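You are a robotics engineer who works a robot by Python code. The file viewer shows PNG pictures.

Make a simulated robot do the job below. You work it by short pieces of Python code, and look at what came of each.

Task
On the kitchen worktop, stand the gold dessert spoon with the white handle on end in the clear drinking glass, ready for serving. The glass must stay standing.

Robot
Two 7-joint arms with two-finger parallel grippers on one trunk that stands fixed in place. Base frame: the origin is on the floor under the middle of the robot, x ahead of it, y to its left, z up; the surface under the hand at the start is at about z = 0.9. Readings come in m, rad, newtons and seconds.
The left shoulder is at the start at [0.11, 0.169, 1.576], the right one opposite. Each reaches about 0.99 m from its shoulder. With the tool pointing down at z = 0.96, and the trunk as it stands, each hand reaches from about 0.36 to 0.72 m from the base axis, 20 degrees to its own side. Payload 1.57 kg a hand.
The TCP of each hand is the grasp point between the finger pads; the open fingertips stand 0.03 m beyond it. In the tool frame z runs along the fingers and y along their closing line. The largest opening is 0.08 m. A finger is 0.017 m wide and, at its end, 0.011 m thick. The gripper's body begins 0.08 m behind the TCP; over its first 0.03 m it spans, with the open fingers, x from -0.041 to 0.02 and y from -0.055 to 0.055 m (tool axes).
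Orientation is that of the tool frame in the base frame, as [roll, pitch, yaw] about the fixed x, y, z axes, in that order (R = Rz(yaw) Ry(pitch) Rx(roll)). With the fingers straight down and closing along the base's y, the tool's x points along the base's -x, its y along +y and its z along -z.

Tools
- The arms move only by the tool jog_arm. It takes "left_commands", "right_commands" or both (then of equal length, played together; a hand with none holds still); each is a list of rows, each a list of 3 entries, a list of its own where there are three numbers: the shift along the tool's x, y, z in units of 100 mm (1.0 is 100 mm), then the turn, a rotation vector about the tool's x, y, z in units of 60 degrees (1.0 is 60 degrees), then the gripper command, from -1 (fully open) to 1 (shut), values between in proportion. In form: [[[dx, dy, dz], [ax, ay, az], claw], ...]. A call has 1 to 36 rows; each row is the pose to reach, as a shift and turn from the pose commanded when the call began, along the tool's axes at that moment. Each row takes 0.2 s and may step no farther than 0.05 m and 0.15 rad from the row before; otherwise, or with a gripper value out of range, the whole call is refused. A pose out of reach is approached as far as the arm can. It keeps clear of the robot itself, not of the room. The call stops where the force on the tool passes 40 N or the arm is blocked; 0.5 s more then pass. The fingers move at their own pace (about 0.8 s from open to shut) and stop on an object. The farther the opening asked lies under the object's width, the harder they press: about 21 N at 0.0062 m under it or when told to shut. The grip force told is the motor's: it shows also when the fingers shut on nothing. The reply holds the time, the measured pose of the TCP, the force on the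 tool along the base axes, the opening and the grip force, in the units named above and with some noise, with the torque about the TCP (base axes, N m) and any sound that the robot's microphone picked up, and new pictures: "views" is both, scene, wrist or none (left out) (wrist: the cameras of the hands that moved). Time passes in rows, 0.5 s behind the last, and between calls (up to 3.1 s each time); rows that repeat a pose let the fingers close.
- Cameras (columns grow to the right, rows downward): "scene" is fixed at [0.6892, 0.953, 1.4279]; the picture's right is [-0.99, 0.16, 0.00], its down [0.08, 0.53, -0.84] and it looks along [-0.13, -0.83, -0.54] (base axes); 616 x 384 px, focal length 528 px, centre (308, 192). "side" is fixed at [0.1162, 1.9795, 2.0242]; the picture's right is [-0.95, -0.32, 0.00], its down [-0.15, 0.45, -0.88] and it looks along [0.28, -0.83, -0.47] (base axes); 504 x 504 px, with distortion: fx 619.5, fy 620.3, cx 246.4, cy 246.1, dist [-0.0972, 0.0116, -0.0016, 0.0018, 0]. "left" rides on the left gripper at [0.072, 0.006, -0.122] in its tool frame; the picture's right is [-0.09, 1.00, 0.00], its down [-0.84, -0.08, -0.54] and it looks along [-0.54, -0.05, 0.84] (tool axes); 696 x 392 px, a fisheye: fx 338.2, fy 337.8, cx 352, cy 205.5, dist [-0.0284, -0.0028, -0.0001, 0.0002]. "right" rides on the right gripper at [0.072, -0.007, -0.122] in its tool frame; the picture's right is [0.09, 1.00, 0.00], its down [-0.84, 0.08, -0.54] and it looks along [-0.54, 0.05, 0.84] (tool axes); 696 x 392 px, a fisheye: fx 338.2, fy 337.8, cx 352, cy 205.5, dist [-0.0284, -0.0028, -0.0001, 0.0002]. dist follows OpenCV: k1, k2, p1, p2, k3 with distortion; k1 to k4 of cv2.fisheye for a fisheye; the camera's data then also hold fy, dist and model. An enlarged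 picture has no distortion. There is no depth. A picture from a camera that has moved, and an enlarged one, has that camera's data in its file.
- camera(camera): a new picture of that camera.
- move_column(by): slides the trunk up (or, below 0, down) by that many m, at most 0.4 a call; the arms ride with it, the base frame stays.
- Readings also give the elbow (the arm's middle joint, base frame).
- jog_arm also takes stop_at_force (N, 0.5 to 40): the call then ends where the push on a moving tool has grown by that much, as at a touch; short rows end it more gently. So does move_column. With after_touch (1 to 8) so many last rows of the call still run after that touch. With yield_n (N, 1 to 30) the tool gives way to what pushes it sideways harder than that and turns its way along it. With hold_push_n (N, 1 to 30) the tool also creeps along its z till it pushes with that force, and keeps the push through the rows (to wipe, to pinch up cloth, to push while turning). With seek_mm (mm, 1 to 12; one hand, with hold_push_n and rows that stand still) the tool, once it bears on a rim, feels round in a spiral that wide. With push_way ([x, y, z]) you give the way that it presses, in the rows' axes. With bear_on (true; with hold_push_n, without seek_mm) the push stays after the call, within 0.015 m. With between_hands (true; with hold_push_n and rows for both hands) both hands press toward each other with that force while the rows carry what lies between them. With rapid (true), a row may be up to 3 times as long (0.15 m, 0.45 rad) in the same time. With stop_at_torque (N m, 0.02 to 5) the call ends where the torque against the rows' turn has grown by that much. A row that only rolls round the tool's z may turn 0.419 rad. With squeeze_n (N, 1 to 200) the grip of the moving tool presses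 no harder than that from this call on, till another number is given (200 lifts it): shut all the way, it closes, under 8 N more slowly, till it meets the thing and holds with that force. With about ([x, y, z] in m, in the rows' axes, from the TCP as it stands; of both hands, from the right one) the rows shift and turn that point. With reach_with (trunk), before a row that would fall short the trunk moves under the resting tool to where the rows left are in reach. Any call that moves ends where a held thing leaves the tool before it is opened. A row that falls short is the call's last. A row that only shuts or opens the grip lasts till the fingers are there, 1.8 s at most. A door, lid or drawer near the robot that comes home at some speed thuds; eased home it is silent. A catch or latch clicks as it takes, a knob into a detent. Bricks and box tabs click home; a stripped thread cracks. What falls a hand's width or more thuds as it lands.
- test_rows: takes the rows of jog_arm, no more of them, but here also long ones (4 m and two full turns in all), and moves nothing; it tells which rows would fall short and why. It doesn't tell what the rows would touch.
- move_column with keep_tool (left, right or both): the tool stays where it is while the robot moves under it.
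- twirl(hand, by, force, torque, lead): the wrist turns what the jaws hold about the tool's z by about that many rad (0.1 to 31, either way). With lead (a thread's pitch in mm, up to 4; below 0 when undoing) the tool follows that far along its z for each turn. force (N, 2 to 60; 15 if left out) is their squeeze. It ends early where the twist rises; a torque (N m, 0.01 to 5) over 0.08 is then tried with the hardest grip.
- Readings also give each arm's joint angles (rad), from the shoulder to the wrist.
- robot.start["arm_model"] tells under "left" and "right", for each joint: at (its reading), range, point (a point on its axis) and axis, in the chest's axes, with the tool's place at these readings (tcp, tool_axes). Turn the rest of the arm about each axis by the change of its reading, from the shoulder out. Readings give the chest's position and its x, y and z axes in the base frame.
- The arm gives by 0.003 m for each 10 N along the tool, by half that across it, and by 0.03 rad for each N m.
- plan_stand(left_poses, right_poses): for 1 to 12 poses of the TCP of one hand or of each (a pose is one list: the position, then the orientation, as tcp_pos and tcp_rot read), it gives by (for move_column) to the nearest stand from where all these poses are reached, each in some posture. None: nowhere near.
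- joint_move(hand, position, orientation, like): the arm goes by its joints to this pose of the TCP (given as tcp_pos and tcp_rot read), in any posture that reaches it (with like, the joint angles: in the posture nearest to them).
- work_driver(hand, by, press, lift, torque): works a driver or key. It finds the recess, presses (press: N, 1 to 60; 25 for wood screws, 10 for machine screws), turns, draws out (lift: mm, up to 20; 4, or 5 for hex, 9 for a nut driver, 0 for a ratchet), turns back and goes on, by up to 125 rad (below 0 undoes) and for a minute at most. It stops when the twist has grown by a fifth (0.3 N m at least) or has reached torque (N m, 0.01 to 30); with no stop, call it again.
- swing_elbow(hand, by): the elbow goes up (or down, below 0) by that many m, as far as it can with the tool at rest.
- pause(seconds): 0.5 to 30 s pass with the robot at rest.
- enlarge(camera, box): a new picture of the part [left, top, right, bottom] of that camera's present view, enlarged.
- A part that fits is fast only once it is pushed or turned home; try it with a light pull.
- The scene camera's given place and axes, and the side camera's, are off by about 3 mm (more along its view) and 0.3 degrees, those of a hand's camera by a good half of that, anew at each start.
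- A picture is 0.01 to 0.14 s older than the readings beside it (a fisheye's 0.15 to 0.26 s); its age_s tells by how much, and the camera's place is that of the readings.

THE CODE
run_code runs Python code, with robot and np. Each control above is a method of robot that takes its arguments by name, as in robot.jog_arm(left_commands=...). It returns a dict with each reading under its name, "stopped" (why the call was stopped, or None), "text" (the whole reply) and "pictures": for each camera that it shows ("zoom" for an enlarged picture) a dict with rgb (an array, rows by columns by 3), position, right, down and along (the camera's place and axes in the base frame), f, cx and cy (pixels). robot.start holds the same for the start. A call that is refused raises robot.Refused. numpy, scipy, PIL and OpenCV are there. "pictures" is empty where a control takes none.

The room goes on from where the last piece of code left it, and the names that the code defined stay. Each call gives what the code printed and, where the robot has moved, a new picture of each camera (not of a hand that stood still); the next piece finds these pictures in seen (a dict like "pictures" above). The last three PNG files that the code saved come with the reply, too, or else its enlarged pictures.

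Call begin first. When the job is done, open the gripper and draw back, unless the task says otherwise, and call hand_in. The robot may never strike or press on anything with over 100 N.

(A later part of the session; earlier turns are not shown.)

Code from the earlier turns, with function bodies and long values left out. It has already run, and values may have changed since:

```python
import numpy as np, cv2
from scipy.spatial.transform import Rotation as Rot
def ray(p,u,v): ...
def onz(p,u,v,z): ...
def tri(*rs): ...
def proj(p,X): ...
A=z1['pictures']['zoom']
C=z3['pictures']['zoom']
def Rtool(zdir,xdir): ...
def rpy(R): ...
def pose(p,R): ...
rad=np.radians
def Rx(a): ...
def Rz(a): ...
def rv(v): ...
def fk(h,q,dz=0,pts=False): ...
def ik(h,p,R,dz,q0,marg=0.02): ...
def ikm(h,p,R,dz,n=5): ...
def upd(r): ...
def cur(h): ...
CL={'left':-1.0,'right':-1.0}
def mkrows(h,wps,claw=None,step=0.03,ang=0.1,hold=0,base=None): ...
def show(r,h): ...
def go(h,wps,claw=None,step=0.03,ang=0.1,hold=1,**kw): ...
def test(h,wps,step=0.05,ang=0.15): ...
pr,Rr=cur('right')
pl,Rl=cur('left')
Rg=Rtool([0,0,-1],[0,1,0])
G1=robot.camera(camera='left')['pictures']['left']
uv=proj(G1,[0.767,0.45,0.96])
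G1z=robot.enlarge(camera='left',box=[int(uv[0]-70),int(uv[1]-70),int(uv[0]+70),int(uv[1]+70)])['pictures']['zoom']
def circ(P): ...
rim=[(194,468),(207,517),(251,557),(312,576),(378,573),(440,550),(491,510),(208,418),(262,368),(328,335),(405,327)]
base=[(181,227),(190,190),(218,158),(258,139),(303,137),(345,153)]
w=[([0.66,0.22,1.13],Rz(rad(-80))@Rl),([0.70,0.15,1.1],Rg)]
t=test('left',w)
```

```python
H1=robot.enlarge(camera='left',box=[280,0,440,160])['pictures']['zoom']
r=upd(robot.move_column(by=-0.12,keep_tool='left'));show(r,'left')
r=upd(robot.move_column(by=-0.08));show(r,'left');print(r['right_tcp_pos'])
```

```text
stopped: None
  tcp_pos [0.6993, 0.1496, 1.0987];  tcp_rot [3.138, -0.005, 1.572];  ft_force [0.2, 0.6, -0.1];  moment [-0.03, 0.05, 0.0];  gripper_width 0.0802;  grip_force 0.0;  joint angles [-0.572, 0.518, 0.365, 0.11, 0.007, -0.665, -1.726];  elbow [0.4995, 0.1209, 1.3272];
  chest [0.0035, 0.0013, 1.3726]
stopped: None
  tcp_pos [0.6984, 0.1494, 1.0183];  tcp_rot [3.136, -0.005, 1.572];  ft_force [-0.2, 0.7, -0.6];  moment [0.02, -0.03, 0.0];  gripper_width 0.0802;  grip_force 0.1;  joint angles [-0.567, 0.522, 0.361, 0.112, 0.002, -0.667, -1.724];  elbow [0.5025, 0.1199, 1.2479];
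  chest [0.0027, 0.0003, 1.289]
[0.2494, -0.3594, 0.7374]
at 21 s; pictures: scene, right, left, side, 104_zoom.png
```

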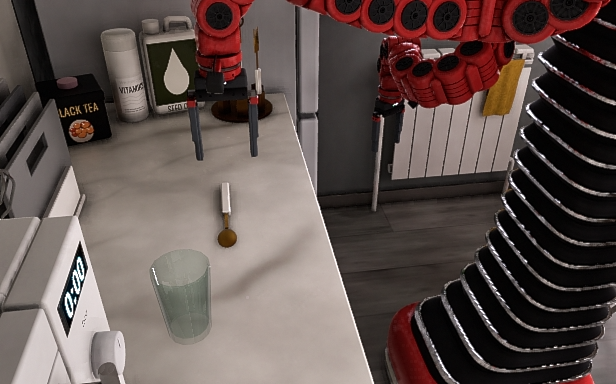

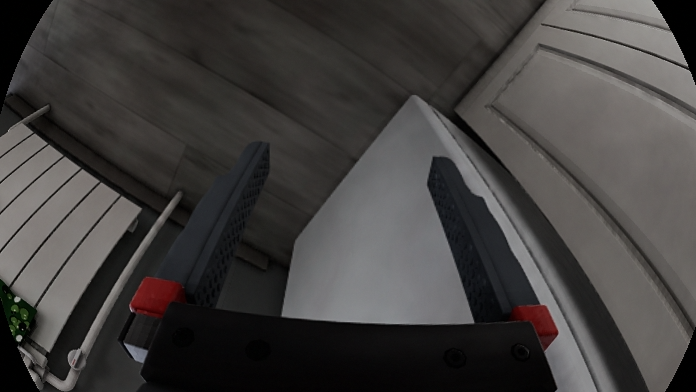

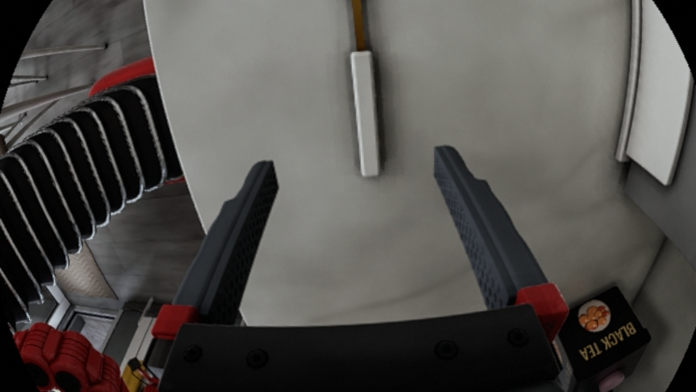

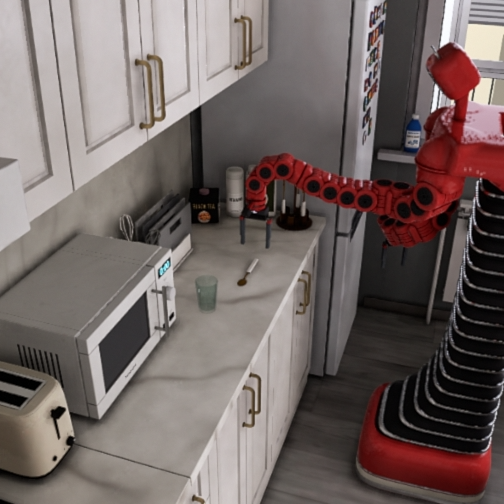

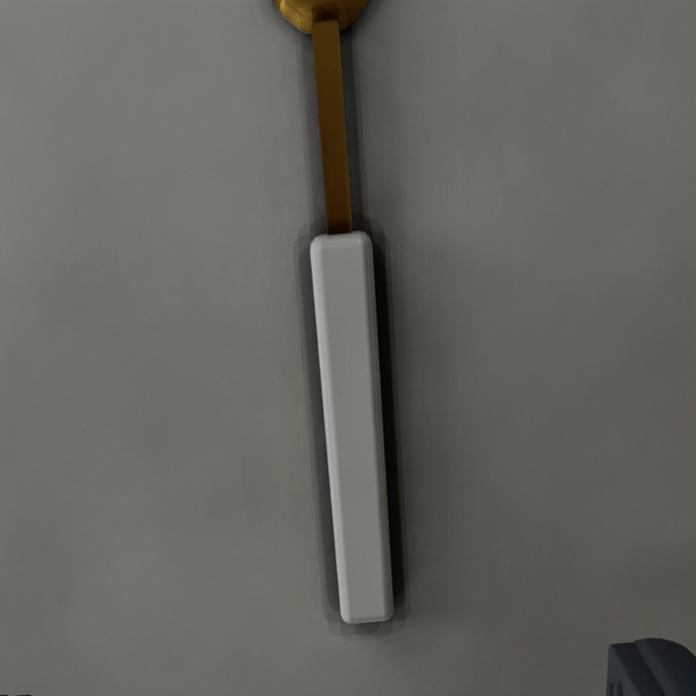

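```python
H2=robot.enlarge(camera='left',box=[270,20,460,210])['pictures']['zoom']
for z in (0.905,0.91):
    print(z,[onz(H1,u,v,z) for u,v in ((311,242),(372,239),(340,614),(393,612),(326,20))])
L2=seen['left']
print([onz(L2,u,v,0.91) for u,v in ((361,52),(371,175))])
test('left',[([0.711,0.14,0.98],Rg),([0.711,0.14,0.93],Rg)],step=0.02)
```

```text
0.905 [array([0.7043, 0.1927, 0.905 ]), array([0.7189, 0.1919, 0.905 ]), array([0.7038, 0.0984, 0.905 ]), array([0.7188, 0.0976, 0.905 ]), array([0.7116, 0.2357, 0.905 ])]
0.91 [array([0.7043, 0.1931, 0.91  ]), array([0.7187, 0.1924, 0.91  ]), array([0.7038, 0.1003, 0.91  ]), array([0.7186, 0.0995, 0.91  ]), array([0.7115, 0.2355, 0.91  ])]
[array([0.7093, 0.1942, 0.91  ]), array([0.7092, 0.0993, 0.91  ])]
6 every row is in reach
at 21 s; pictures: scene, side, 108_zoom.png
```

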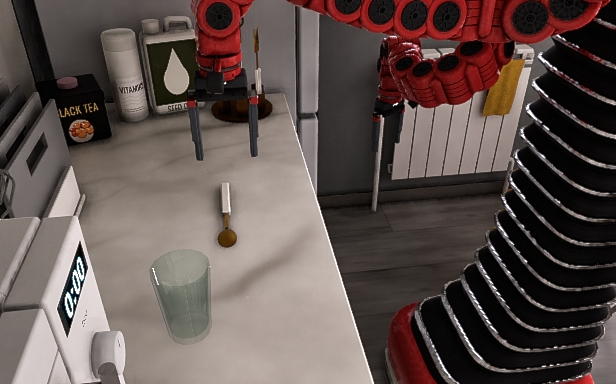

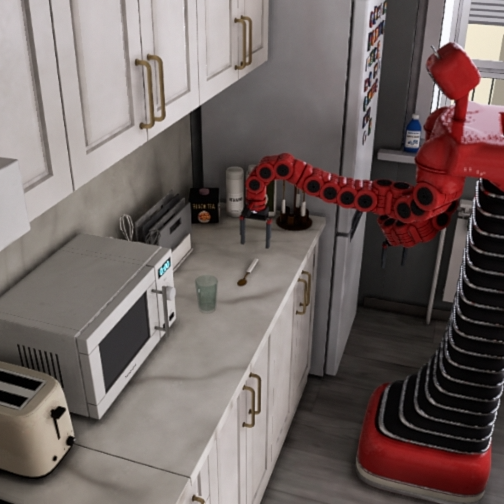

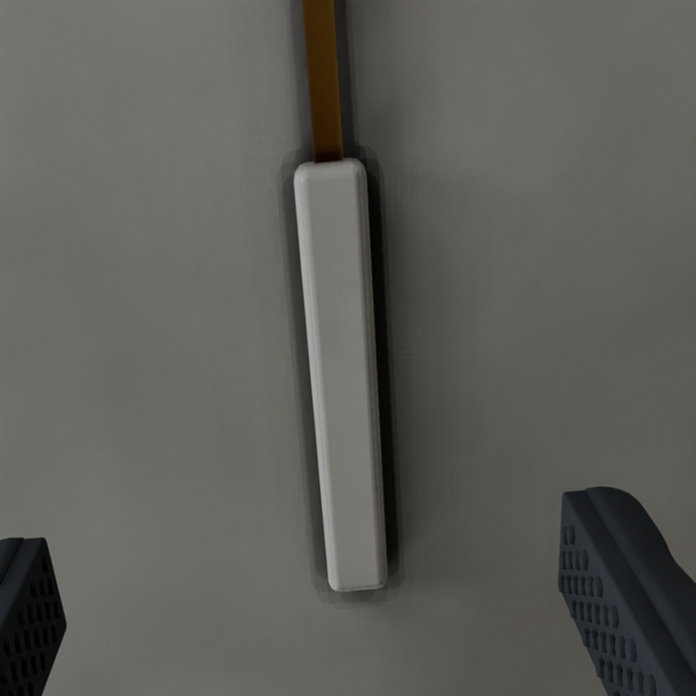

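```python
r=go('left',[([0.7105,0.135,0.99],Rg),([0.7105,0.135,0.95],Rg)],claw=0.0,step=0.015,hold=3)
H3=robot.enlarge(camera='left',box=[250,40,470,260])['pictures']['zoom']
H4=robot.enlarge(camera='scene',box=[175,150,275,255])['pictures']['zoom']
```

```text
stopped: None
  tcp_pos [0.7109, 0.135, 0.9501];  tcp_rot [-3.135, 0.005, 1.572];  ft_force [-0.9, 0.9, 0.1];  moment [-0.02, -0.02, 0.02];  gripper_width 0.0401;  grip_force 0.0;  joint angles [-0.476, 0.553, 0.286, -0.007, -0.044, -0.539, -1.669];  elbow [0.5223, 0.117, 1.2386];
  chest [0.0042, -0.0017, 1.2898]
   ["left joints allow a turn about the tool's z of: [1.396, -4.538]"]
at 23 s; pictures: scene, left, side, 112_zoom.png, 113_zoom.png
```

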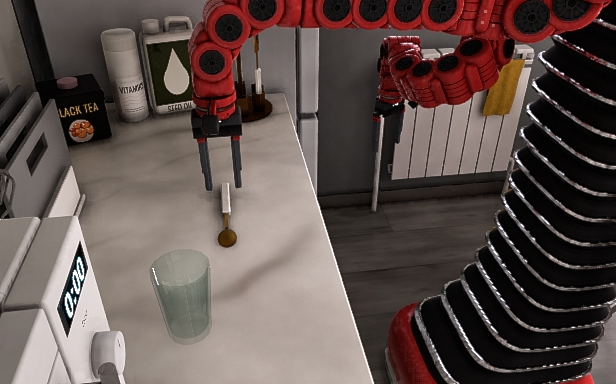

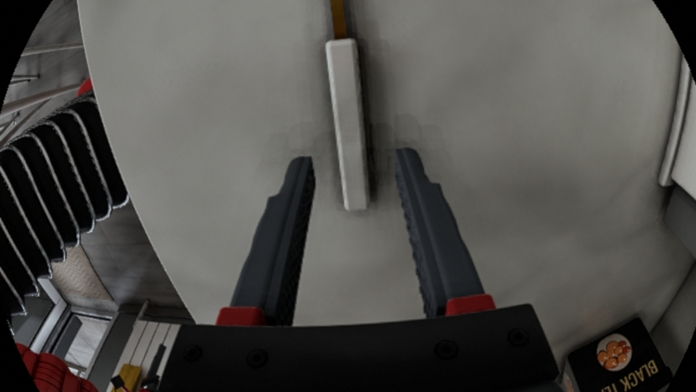

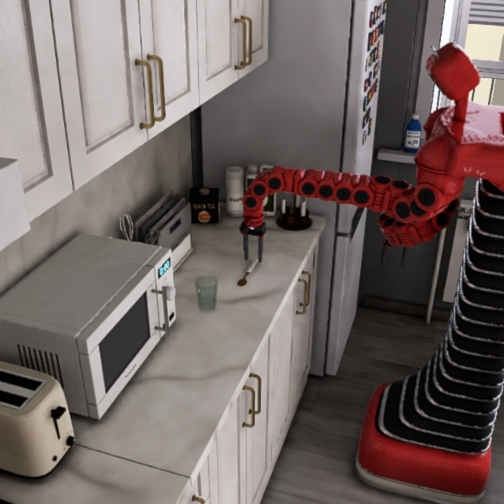

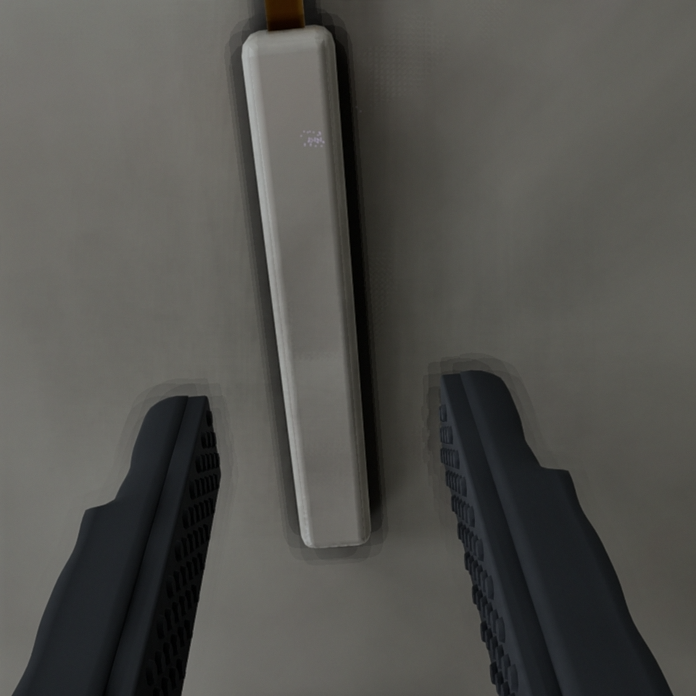

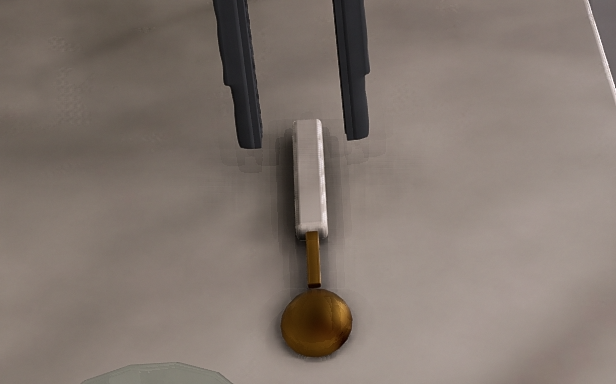

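```python
p,R=cur('left')
r=go('left',[([0.7103,0.135,0.936],Rg)],step=0.005,hold=2,stop_at_force=4)
if not r['stopped']:
    r=go('left',[([0.7103,0.135,0.927],Rg)],step=0.001,hold=1,stop_at_force=3)
```

```text
stopped: None
  tcp_pos [0.7112, 0.1353, 0.9366];  tcp_rot [3.14, 0.006, 1.57];  ft_force [-0.7, 0.8, 0.2];  moment [0.01, -0.01, -0.01];  gripper_width 0.0401;  grip_force 0.1;  joint angles [-0.487, 0.548, 0.297, -0.016, -0.037, -0.524, -1.674];  elbow [0.5173, 0.1174, 1.2298];
  chest [0.0042, -0.0017, 1.2898]
   ["left joints allow a turn about the tool's z of: [1.396, -4.538]"]
stopped: stopped in row 10 (left hand): the force on the tool changed by as much as was asked; the commanded pose now lies on the row's line, as far along as the tool got
  tcp_pos [0.7093, 0.135, 0.9293];  tcp_rot [3.14, -0.003, 1.57];  ft_force [1.5, -0.1, 1.4];  moment [-0.03, -0.01, -0.02];  gripper_width 0.0395;  grip_force 0.1;  joint angles [-0.492, 0.545, 0.295, -0.016, -0.038, -0.518, -1.669];  elbow [0.5167, 0.116, 1.2277];
  chest [0.0043, -0.0017, 1.2898]
   ["left joints allow a turn about the tool's z of: [1.396, -4.538]", "stopped in row 10 (left hand): the force on the tool changed by as much as was asked; the commanded pose now lies on the row's line, as far along as the tool got"]
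at 27 s; pictures: scene, left, side
```

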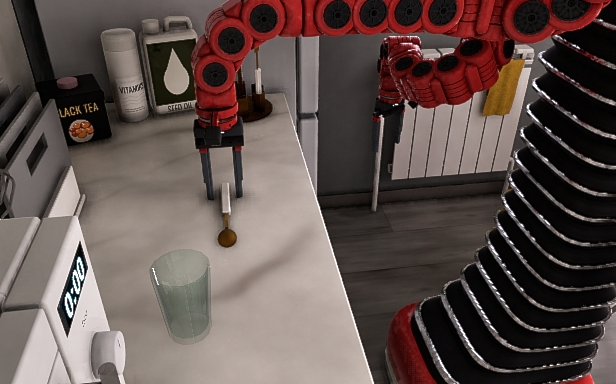

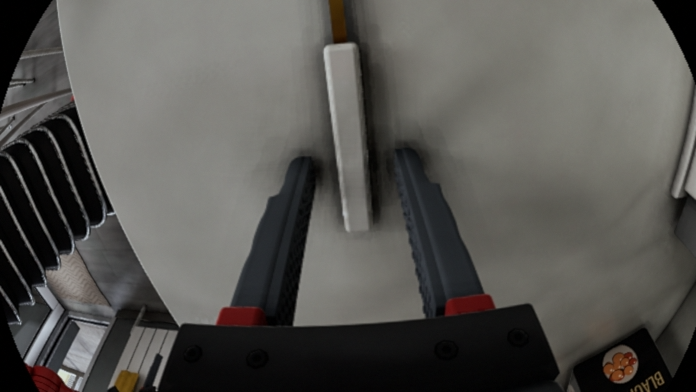

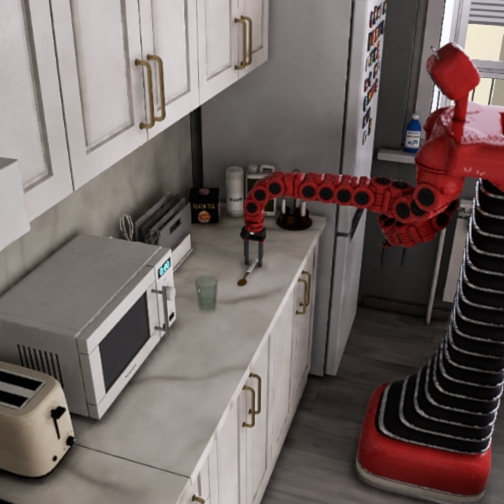

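```python
up=[0,0,-0.013]
rows=[[up,[0,0,0],0.0]]*2+[[up,[0,0,0],c] for c in (0.2,0.4,0.55,0.7,1,1,1,1,1)]
r=upd(robot.jog_arm(left_commands=rows));CL['left']=1.0;show(r,'left')
H3=robot.enlarge(camera='left',box=[250,30,470,250])['pictures']['zoom']
```

```text
stopped: None
  tcp_pos [0.7099, 0.135, 0.931];  tcp_rot [-3.139, -0.005, 1.57];  ft_force [0.2, -0.4, 0.7];  moment [0.03, -0.02, -0.03];  gripper_width 0.0141;  grip_force 19.7;  joint angles [-0.487, 0.545, 0.291, -0.014, -0.038, -0.522, -1.667];  elbow [0.5184, 0.1146, 1.2272];
  chest [0.0042, -0.0017, 1.2898]
   ["left joints allow a turn about the tool's z of: [1.396, -4.538]"]
at 30 s; pictures: scene, left, side, 119_zoom.png
```

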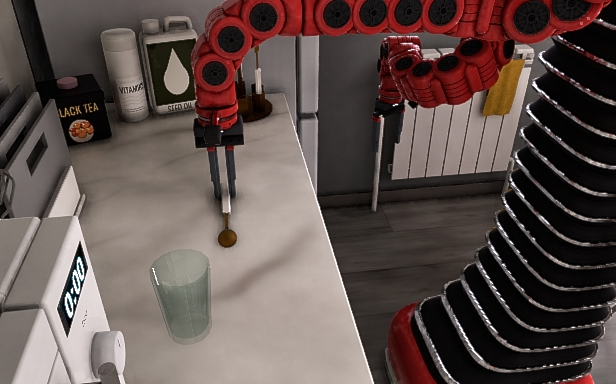

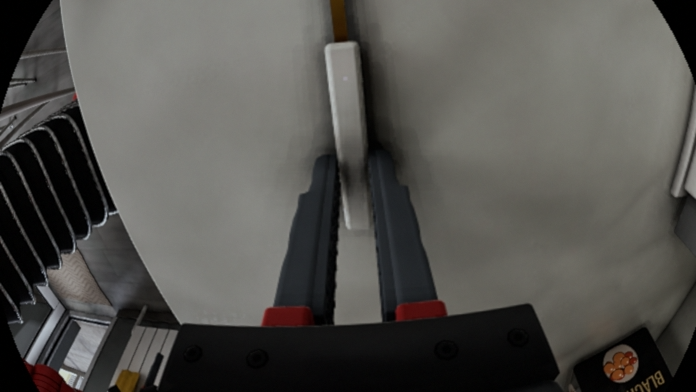

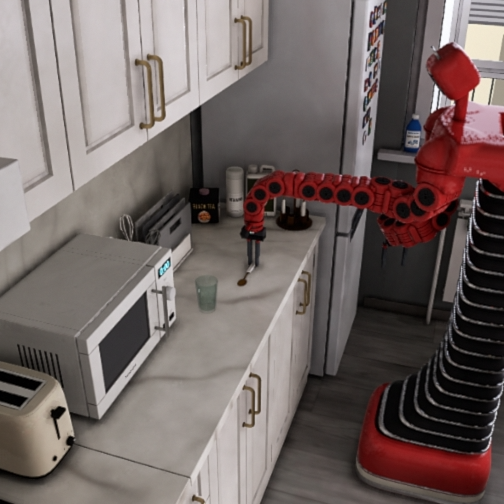

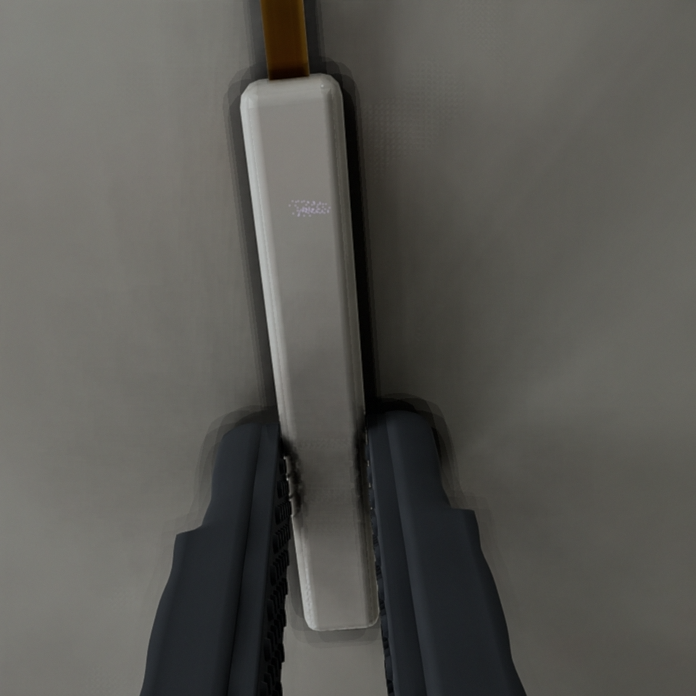

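```python
r=go('left',[([0.71,0.135,0.95],Rg),([0.71,0.14,1.01],Rg)],step=0.008,hold=2)
H5=robot.enlarge(camera='left',box=[250,30,470,250])['pictures']['zoom']
H6=robot.enlarge(camera='side',box=[205,210,295,300])['pictures']['zoom']
Ri=Rtool([1,0,0],[0,0,-1])
Ri2=Rz(rad(15))@Ri
test('left',[([0.72,0.17,1.05],Rg),([0.76,0.25,1.2],Ri),([0.74,0.448,1.2],Ri2),([0.74,0.448,1.06],Ri2)])
```

```text
stopped: None
  tcp_pos [0.7113, 0.139, 1.0098];  tcp_rot [3.136, -0.003, 1.57];  ft_force [0.1, 0.3, 0.4];  moment [-0.01, -0.02, -0.01];  gripper_width 0.0141;  grip_force 20.5;  joint angles [-0.545, 0.585, 0.33, 0.01, -0.115, -0.583, -1.702];  elbow [0.5135, 0.1109, 1.2778];
  chest [0.0043, -0.0017, 1.2898]
   ["left joints allow a turn about the tool's z of: [1.396, -4.712]"]
23 every row is in reach
at 32 s; pictures: scene, left, side, 122_zoom.png, 123_zoom.png
```

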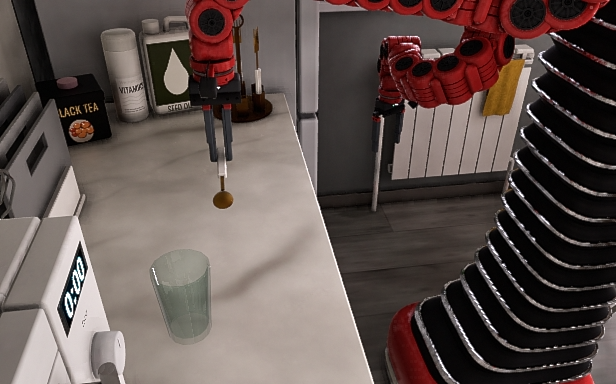

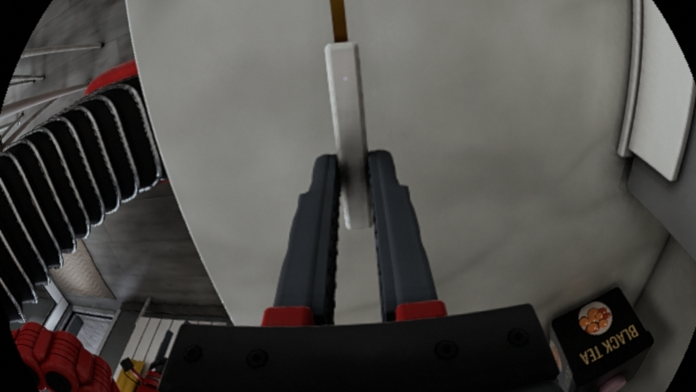

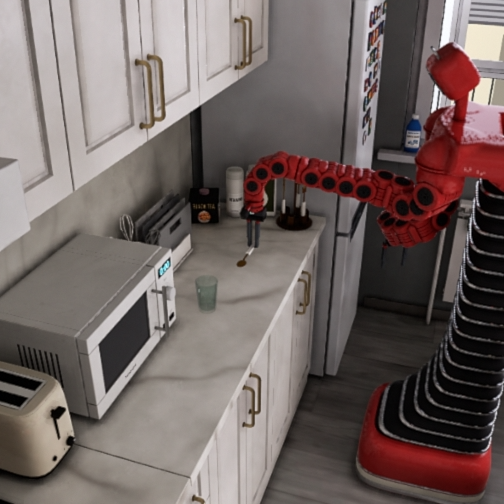

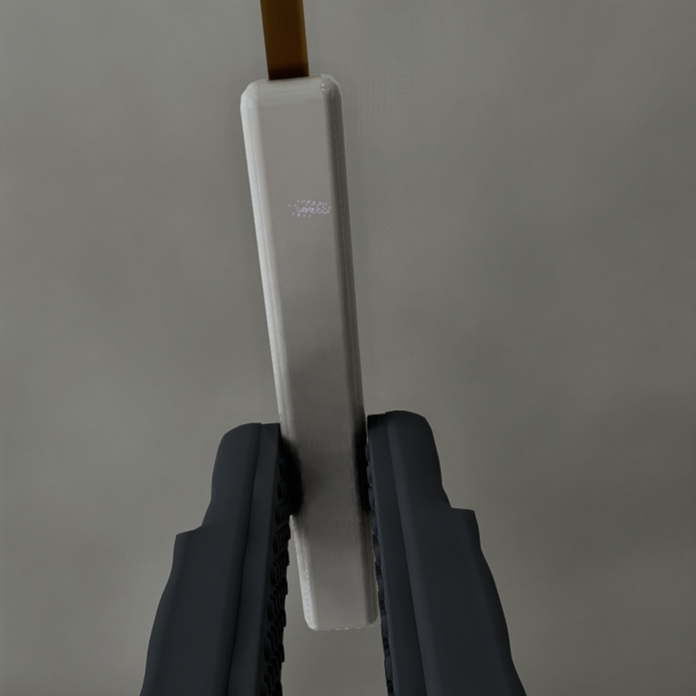

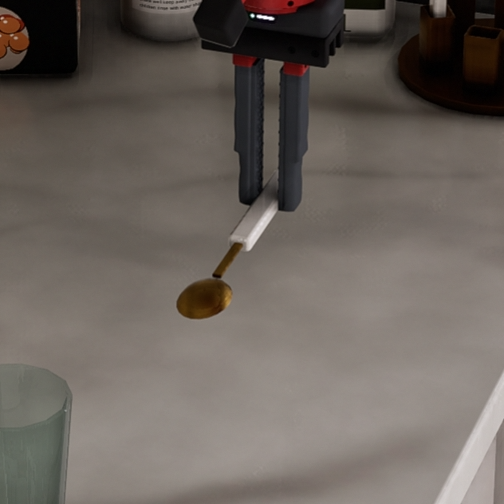

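```python
TIP=np.array([0.150,0,0.0265])
def sweep(h,wps):
    p0,R0=cur(h)
    for i,row in enumerate(mkrows(h,wps,None,0.04,0.2)):
        p=p0+R0@np.array(row[0])*0.1;R=R0@rv(np.array(row[1])*rad(60))
        print(i,'tcp',p.round(3),'tip',(p+R@TIP).round(3),'cam',(p+R@[0.072,0,-0.122]).round(3),'wrist',(p-0.215*R[:,2]).round(3))
w=[([0.72,0.17,1.05],Rg),([0.76,0.25,1.2],Ri)]
sweep('left',w)
t=test('left',w)
if 'every row' in t['text']:
    r=go('left',w,step=0.012,ang=0.075,hold=2)
```

```text
0 tcp [0.716 0.155 1.03 ] tip [0.716 0.305 1.004] cam [0.715 0.226 1.152] wrist [0.715 0.154 1.245]
1 tcp [0.72 0.17 1.05] tip [0.72  0.32  1.024] cam [0.72  0.242 1.172] wrist [0.72  0.17  1.265]
2 tcp [0.724 0.177 1.064] tip [0.711 0.323 1.02 ] cam [0.702 0.261 1.176] wrist [0.699 0.199 1.276]
3 tcp [0.727 0.185 1.077] tip [0.705 0.322 1.016] cam [0.684 0.276 1.176] wrist [0.676 0.226 1.282]
4 tcp [0.731 0.192 1.091] tip [0.702 0.319 1.012] cam [0.668 0.288 1.174] wrist [0.652 0.248 1.283]
5 tcp [0.735 0.199 1.105] tip [0.702 0.313 1.009] cam [0.653 0.295 1.169] wrist [0.629 0.265 1.28 ]
6 tcp [0.738 0.206 1.118] tip [0.705 0.306 1.008] cam [0.64  0.299 1.162] wrist [0.607 0.277 1.273]
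7 tcp [0.742 0.214 1.132] tip [0.711 0.296 1.008] cam [0.63  0.298 1.154] wrist [0.587 0.285 1.263]
8 tcp [0.745 0.221 1.145] tip [0.721 0.286 1.01 ] cam [0.624 0.294 1.147] wrist [0.57  0.287 1.251]
9 tcp [0.749 0.228 1.159] tip [0.734 0.276 1.015] cam [0.621 0.286 1.139] wrist [0.557 0.284 1.238]
10 tcp [0.753 0.235 1.173] tip [0.749 0.266 1.024] cam [0.623 0.276 1.133] wrist [0.548 0.276 1.224]
11 tcp [0.756 0.243 1.186] tip [0.767 0.257 1.035] cam [0.628 0.264 1.129] wrist [0.544 0.265 1.211]
12 tcp [0.76 0.25 1.2 ] tip [0.786 0.25  1.05 ] cam [0.638 0.25  1.128] wrist [0.545 0.25  1.2  ]
16 every row is in reach
stopped: None
  tcp_pos [0.7591, 0.2505, 1.202];  tcp_rot [-2.243, 1.567, -2.244];  ft_force [0.5, 0.4, -0.1];  moment [-0.01, 0.0, 0.0];  gripper_width 0.0141;  grip_force 20.5;  joint angles [-0.03, 0.194, 0.468, 0.485, 0.592, -0.288, 0.428];  elbow [0.364, 0.3081, 1.0823];
  chest [0.002, 0.0006, 1.285]
   ["left joints allow a turn about the tool's z of: [3.491, -3.84]"]
at 40 s; pictures: scene, left, side
```

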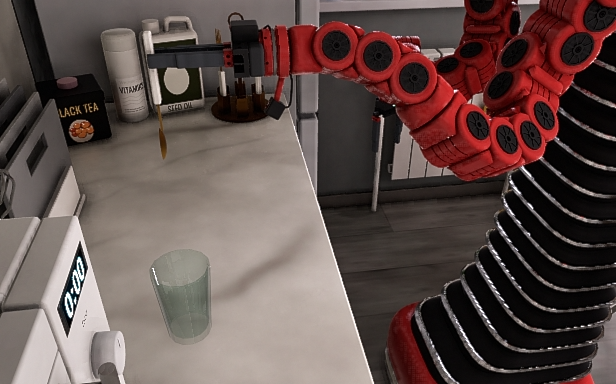

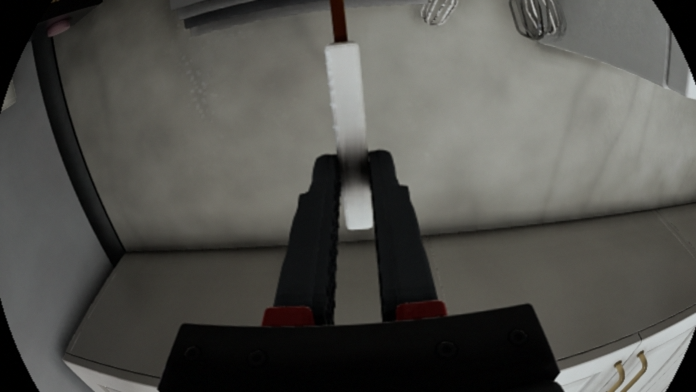

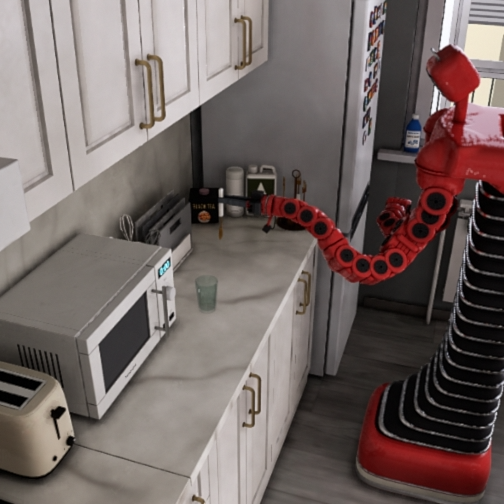

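```python
GC=np.array([0.766,0.448])
def Ry(a): return Rot.from_rotvec([0,a,0]).as_matrix()
def tp(tip,R): return (np.array(tip)-R@TIP,R)
Ri=Rtool([1,0,0],[0,0,-1])
def Rlean(d): return Ry(rad(d))@Ri
print(Rlean(17)[:,2],Rlean(17)[:,0])
w=[tp([0.766,0.36,1.055],Ri),tp([*GC,1.055],Ri),tp([*GC,1.04],Ri)]
t=test('left',w+[tp([*GC,0.905],Ri),tp([*GC,0.905],Rlean(18))],step=0.03,ang=0.1)
if 'every row' in t['text']:
    r=go('left',w,step=0.012,ang=0.075,hold=3)
    Z1=robot.enlarge(camera='scene',box=[90,100,290,360])['pictures']['zoom']
    Z2=robot.enlarge(camera='side',box=[155,215,260,320])['pictures']['zoom']
    p,R=cur('left');print(p+R@TIP,proj(Z1,p+R@TIP),proj(Z2,p+R@TIP))
```

```text
[ 0.9563  0.     -0.2924] [-0.2924  0.     -0.9563]
17 every row is in reach
stopped: None
  tcp_pos [0.7404, 0.4488, 1.1911];  tcp_rot [-2.115, 1.566, -2.118];  ft_force [0.2, 0.7, -0.9];  moment [-0.01, 0.0, 0.0];  gripper_width 0.0141;  grip_force 19.9;  joint angles [0.347, 0.253, 0.36, 0.379, 1.255, -0.267, -0.417];  elbow [0.3394, 0.3983, 1.08];
  chest [0.0019, 0.0005, 1.2842]
   ["left joints allow a turn about the tool's z of: [2.443, -3.491]"]
[0.7665 0.4481 1.041 ] [259.7657 216.4382] [248.3717 267.9503]
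at 45 s; pictures: scene, left, side, 131_zoom.png, 132_zoom.png
```

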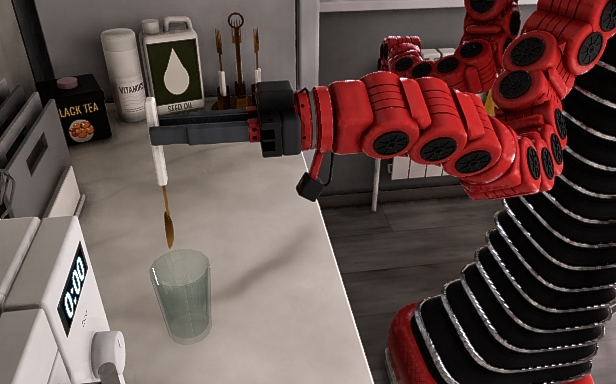

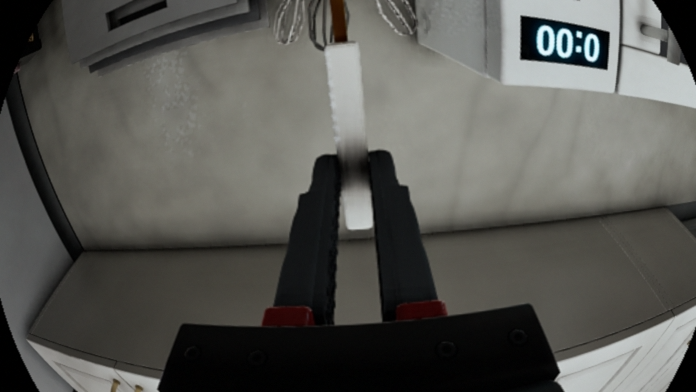

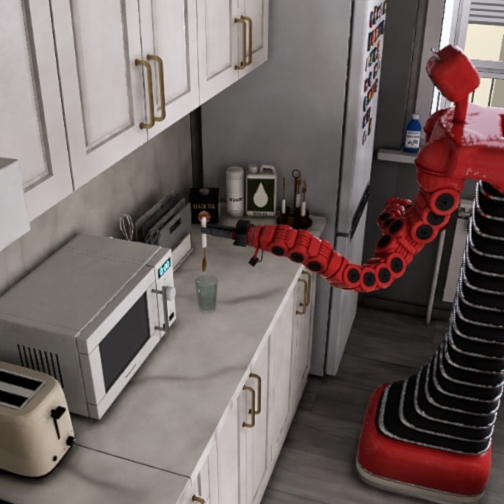

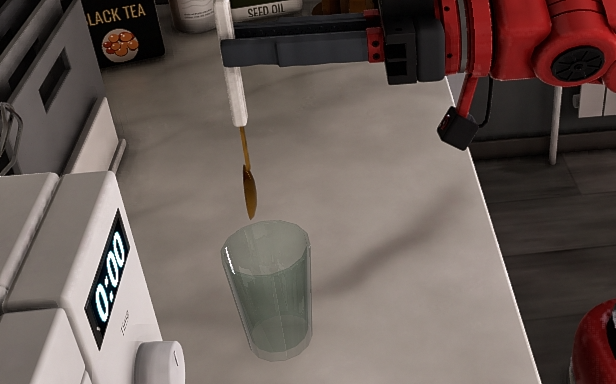

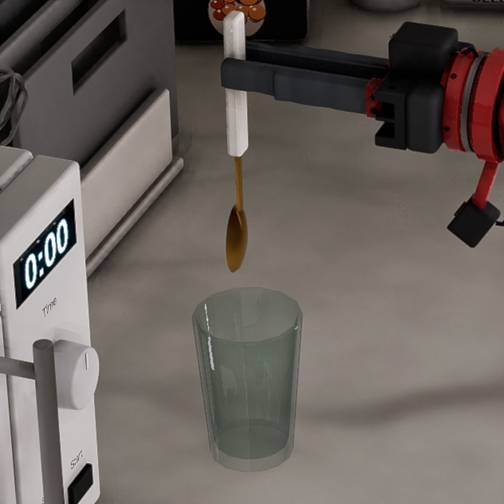

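```python
tipm,e=tri(ray(Z1,252,219),ray(Z2,235,271));print('tip',tipm,e)
rimm,e=tri(ray(Z1,266,250),ray(Z2,247.5,314.5));print('rim',rimm,e)
print('handle low',tri(ray(Z1,240,124),ray(Z2,238,154)))
print('handle top',tri(ray(Z2,234,14),ray(seen['scene'],150,98)))
for nm,Z in (('Z1',Z1),('Z2',Z2)):
    print(nm,'rim pred',proj(Z,[*GC,1.005]),'grip pred',proj(Z,p+R@[0,0,0.03]),proj(Z,p+R@[0,0.018,0.03]))
print(R)
Z3=robot.enlarge(camera='left',box=[200,0,480,120])['pictures']['zoom']
```

```text
tip [0.7723 0.4551 1.043 ] [0.0014, 0.0014]
rim [0.7658 0.4529 1.0092] [0.0008, 0.0008]
handle low (array([0.7687, 0.4526, 1.1288]), [0.0013, 0.0013])
handle top (array([0.7647, 0.4613, 1.2313]), [0.0006, 0.0006])
Z1 rim pred [266.3617 250.9307] grip pred [224.6163  46.1516] [222.1176  57.9768]
Z2 rim pred [250.8513 315.2447] grip pred [234.9675  61.4878] [223.9371  73.8797]
[[-0.0025  0.003   1.    ]
 [-0.0041  1.     -0.003 ]
 [-1.     -0.0041 -0.0025]]
at 45 s; pictures: 134_zoom.png
```

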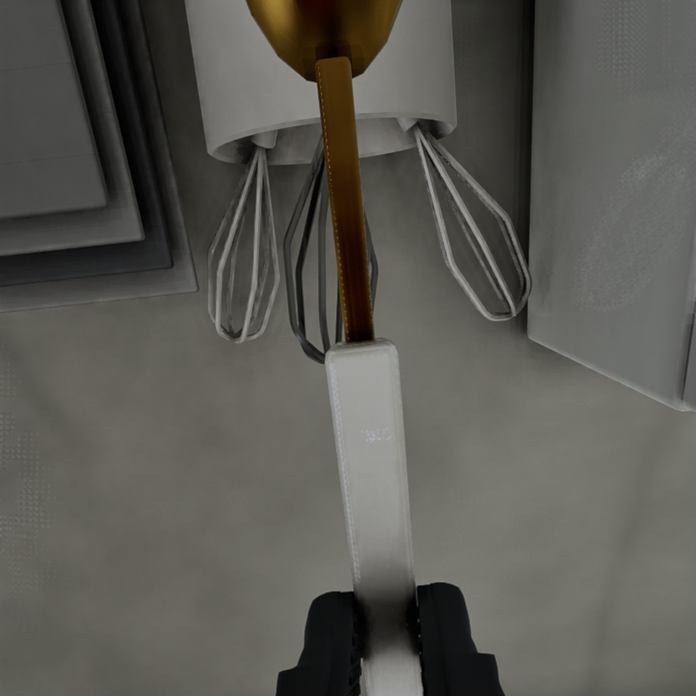

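```python
TIP=np.array([0.151,0.0005,0.0325])
r=go('left',[tp([*GC,1.035],Rlean(2)),tp([*GC,0.98],Rlean(4)),tp([*GC,0.935],Rlean(8))],step=0.006,ang=0.03,hold=3,stop_at_force=4)
Z1=robot.enlarge(camera='scene',box=[110,170,270,360])['pictures']['zoom']
Z2=robot.enlarge(camera='side',box=[165,235,250,320])['pictures']['zoom']
p,R=cur('left');print(p+R@TIP,proj(Z1,p+R@TIP),proj(Z2,p+R@TIP))
```

```text
stopped: None
  tcp_pos [0.7542, 0.4457, 1.0876];  tcp_rot [3.099, 1.435, 3.102];  ft_force [-0.1, -0.5, -1.0];  moment [0.01, -0.02, -0.02];  gripper_width 0.0141;  grip_force 20.2;  joint angles [0.314, 0.227, 0.319, 0.346, 1.203, -0.262, -0.553];  elbow [0.3424, 0.3791, 1.0389];
  chest [0.0019, 0.0004, 1.2842]
   ["left joints allow a turn about the tool's z of: [2.443, -3.84]"]
[0.766  0.4471 0.9336] [303.2615 286.7861] [255.0878 383.0682]
at 50 s; pictures: scene, left, side, 136_zoom.png, 137_zoom.png
```

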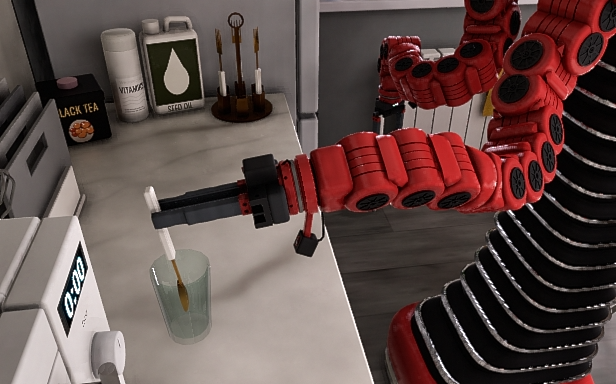

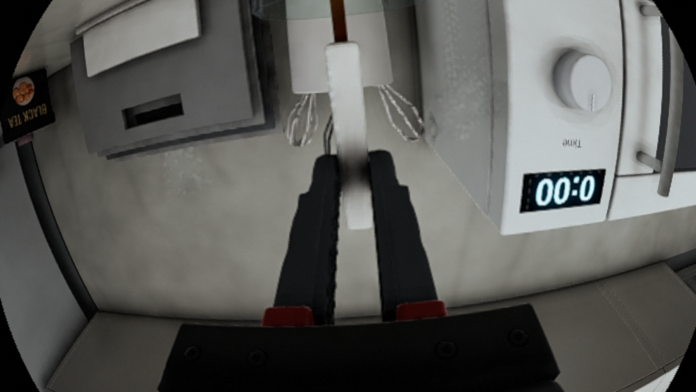

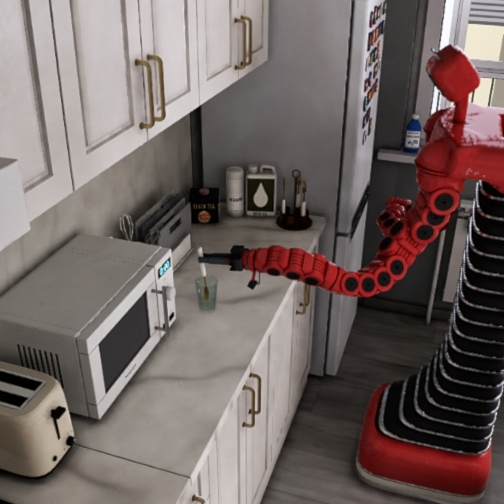

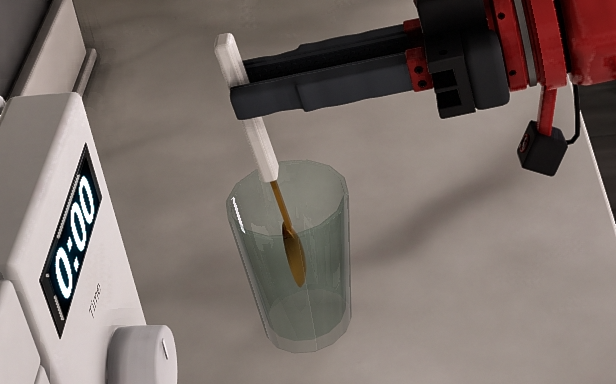

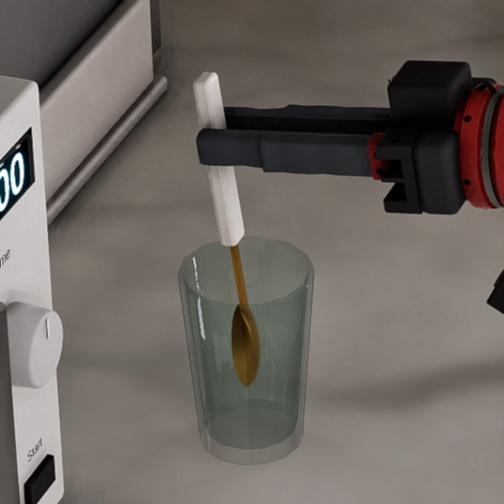

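```python
r=go('left',[tp([*GC,0.922],Rlean(14))],step=0.004,ang=0.02,hold=3,stop_at_force=3)
if not r['stopped']:
    r=go('left',[tp([*GC,0.903],Rlean(14))],step=0.0007,ang=0.02,hold=1,stop_at_force=2)
Z1=robot.enlarge(camera='scene',box=[110,170,270,360])['pictures']['zoom']
Z2=robot.enlarge(camera='side',box=[165,235,250,320])['pictures']['zoom']
Z3=robot.enlarge(camera='left',box=[230,0,470,200])['pictures']['zoom']
p,R=cur('left');print(p+R@TIP,proj(Z1,p+R@TIP),proj(Z2,p+R@TIP))
```

```text
stopped: None
  tcp_pos [0.7702, 0.449, 1.0759];  tcp_rot [3.138, 1.329, 3.135];  ft_force [0.3, -0.4, -0.1];  moment [0.0, 0.03, -0.02];  gripper_width 0.0141;  grip_force 19.8;  joint angles [0.262, 0.258, 0.332, 0.314, 1.147, -0.295, -0.548];  elbow [0.3593, 0.3803, 1.0584];
  chest [0.002, 0.0004, 1.2842]
   ["left joints allow a turn about the tool's z of: [2.443, -3.84]"]
stopped: stopped in row 24 (left hand): the force on the tool changed by as much as was asked; the commanded pose now lies on the row's line, as far along as the tool got
  tcp_pos [0.7706, 0.449, 1.0634];  tcp_rot [3.132, 1.329, 3.135];  ft_force [0.0, 0.4, 2.0];  moment [0.01, -0.02, 0.07];  gripper_width 0.0141;  grip_force 19.9;  joint angles [0.269, 0.253, 0.316, 0.309, 1.148, -0.286, -0.585];  elbow [0.3633, 0.3746, 1.0515];
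  chest [0.0018, 0.0003, 1.2842]
   ["left joints allow a turn about the tool's z of: [2.443, -3.84]", "stopped in row 24 (left hand): the force on the tool changed by as much as was asked; the commanded pose now lies on the row's line, as far along as the tool got"]
[0.766  0.4498 0.909 ] [307.7575 317.2696] [254.5142 423.6199]
at 57 s; pictures: scene, left, side, 141_zoom.png, 142_zoom.png, 143_zoom.png
```

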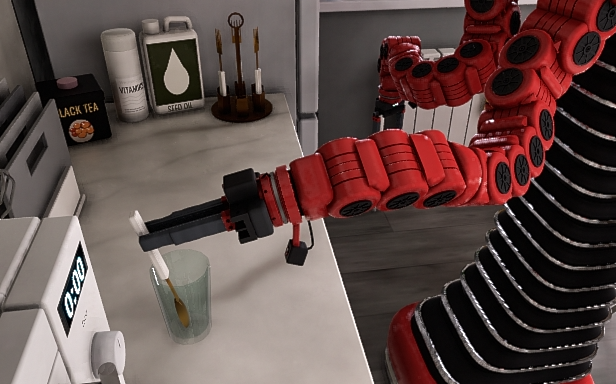

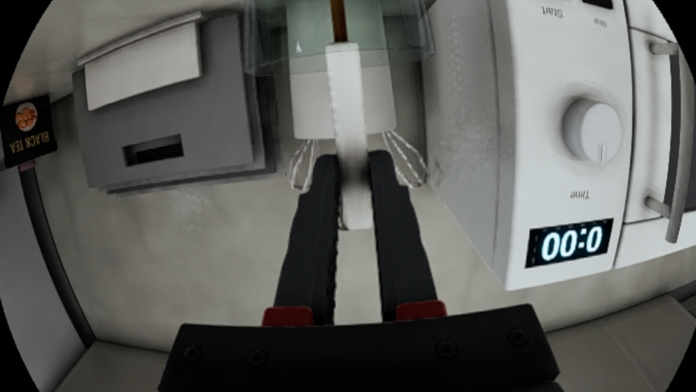

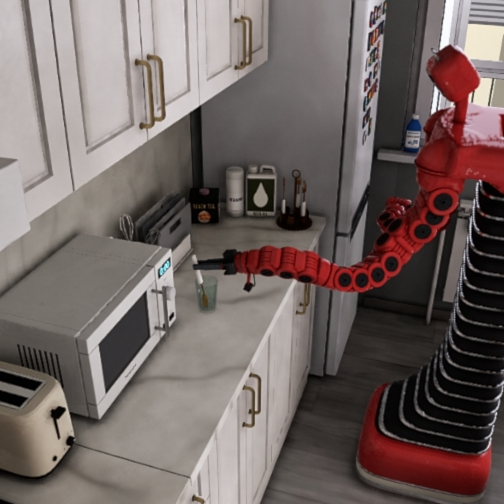

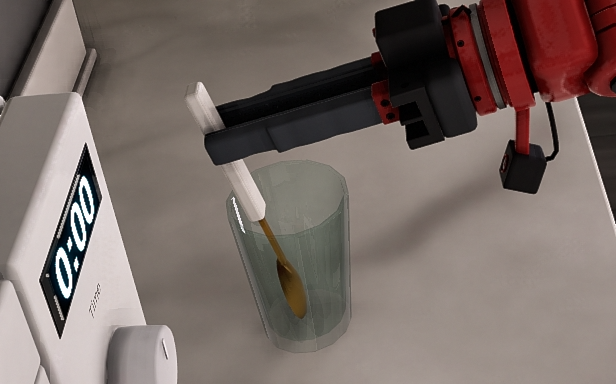

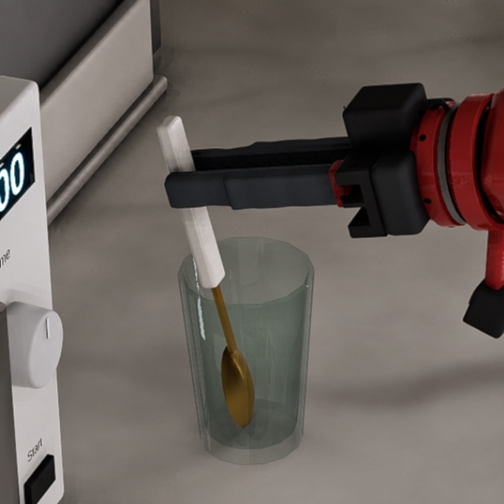

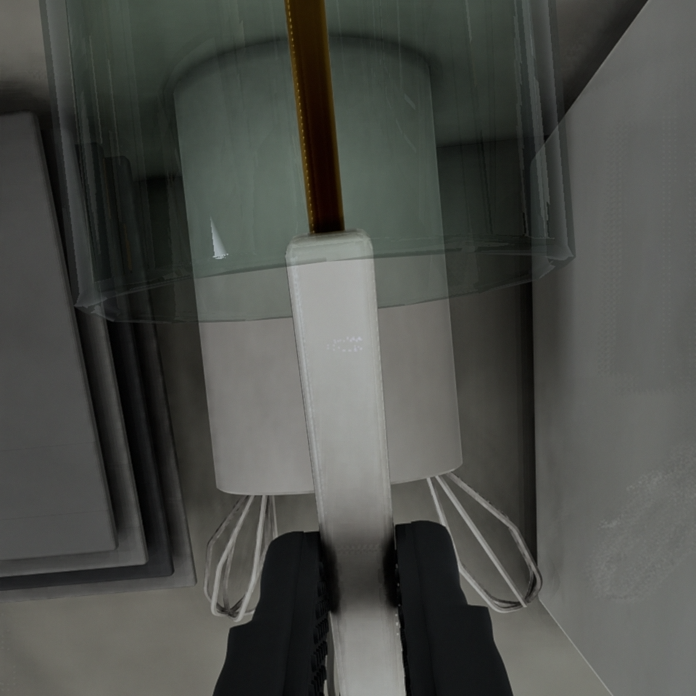

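```python
p,R=cur('left');tip=p+R@TIP
r=go('left',[tp(tip+[0,0,0.0006],R),tp(tip+[0,0,0.0006],Ry(rad(2.5))@R)],step=0.001,ang=0.008,hold=3,stop_at_force=2.5)
Z1=robot.enlarge(camera='scene',box=[110,190,250,355])['pictures']['zoom']
Z2=robot.enlarge(camera='side',box=[165,235,250,320])['pictures']['zoom']
p,R=cur('left');print(p+R@TIP)
```

```text
stopped: None
  tcp_pos [0.7771, 0.4489, 1.0614];  tcp_rot [-3.135, 1.279, -3.13];  ft_force [-0.8, 0.0, -0.6];  moment [0.01, 0.0, -0.02];  gripper_width 0.0141;  grip_force 19.8;  joint angles [0.232, 0.267, 0.332, 0.3, 1.108, -0.304, -0.548];  elbow [0.3694, 0.3734, 1.0615];
  chest [0.002, 0.0004, 1.2842]
   ["left joints allow a turn about the tool's z of: [2.443, -3.84]"]
[0.7648 0.449  0.9074]
at 60 s; pictures: scene, left, side, 146_zoom.png, 147_zoom.png
```

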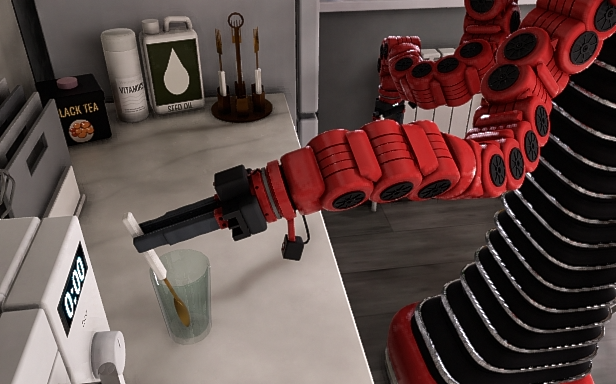

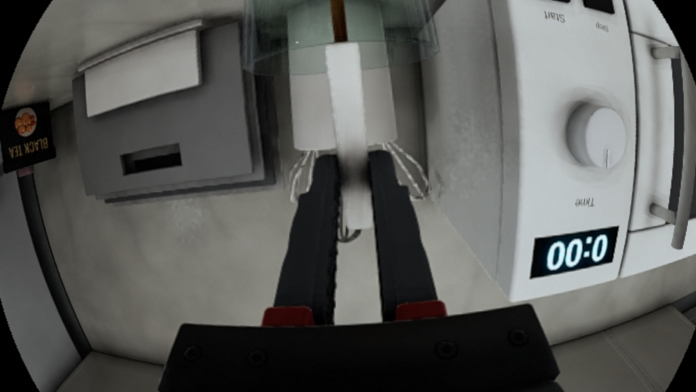

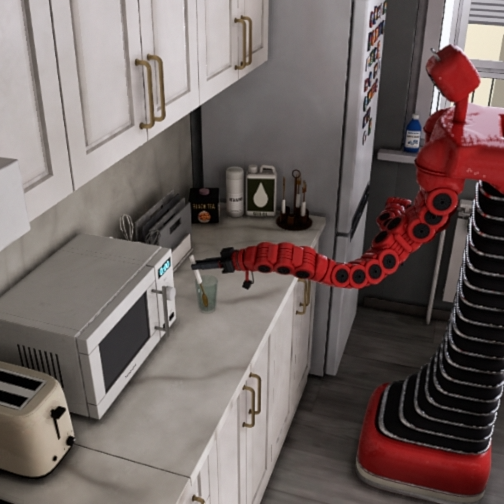

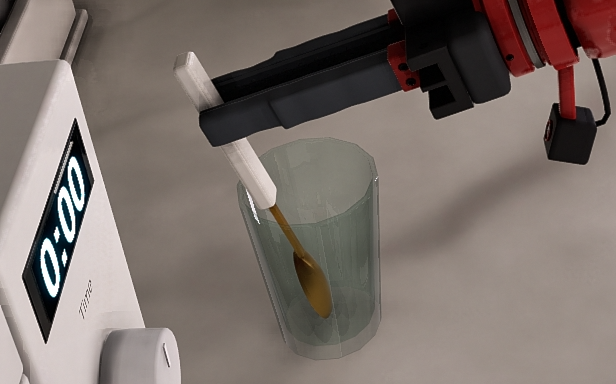

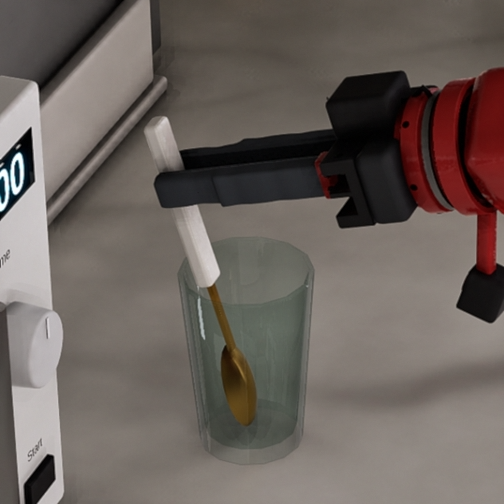

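```python
z0=[0,0,0]
rows=[[z0,z0,c] for c in (0.72,0.72,0.62,0.62,0.53,0.53,0.53,0.44,0.44,0.3,0.15,0,0,0)]
r=upd(robot.jog_arm(left_commands=rows));CL['left']=0.0;show(r,'left')
Z1=robot.enlarge(camera='scene',box=[100,190,250,355])['pictures']['zoom']
Z2=robot.enlarge(camera='side',box=[165,235,250,320])['pictures']['zoom']
```

```text
stopped: None
  tcp_pos [0.7772, 0.4488, 1.0613];  tcp_rot [-3.119, 1.282, -3.117];  ft_force [0.6, -0.5, -0.2];  moment [-0.02, 0.04, -0.01];  gripper_width 0.0401;  grip_force 0.1;  joint angles [0.234, 0.267, 0.33, 0.298, 1.112, -0.302, -0.548];  elbow [0.3694, 0.3734, 1.0615];
  chest [0.002, 0.0004, 1.2842]
   ["left joints allow a turn about the tool's z of: [2.443, -3.84]"]
at 63 s; pictures: scene, left, side, 150_zoom.png, 151_zoom.png
```

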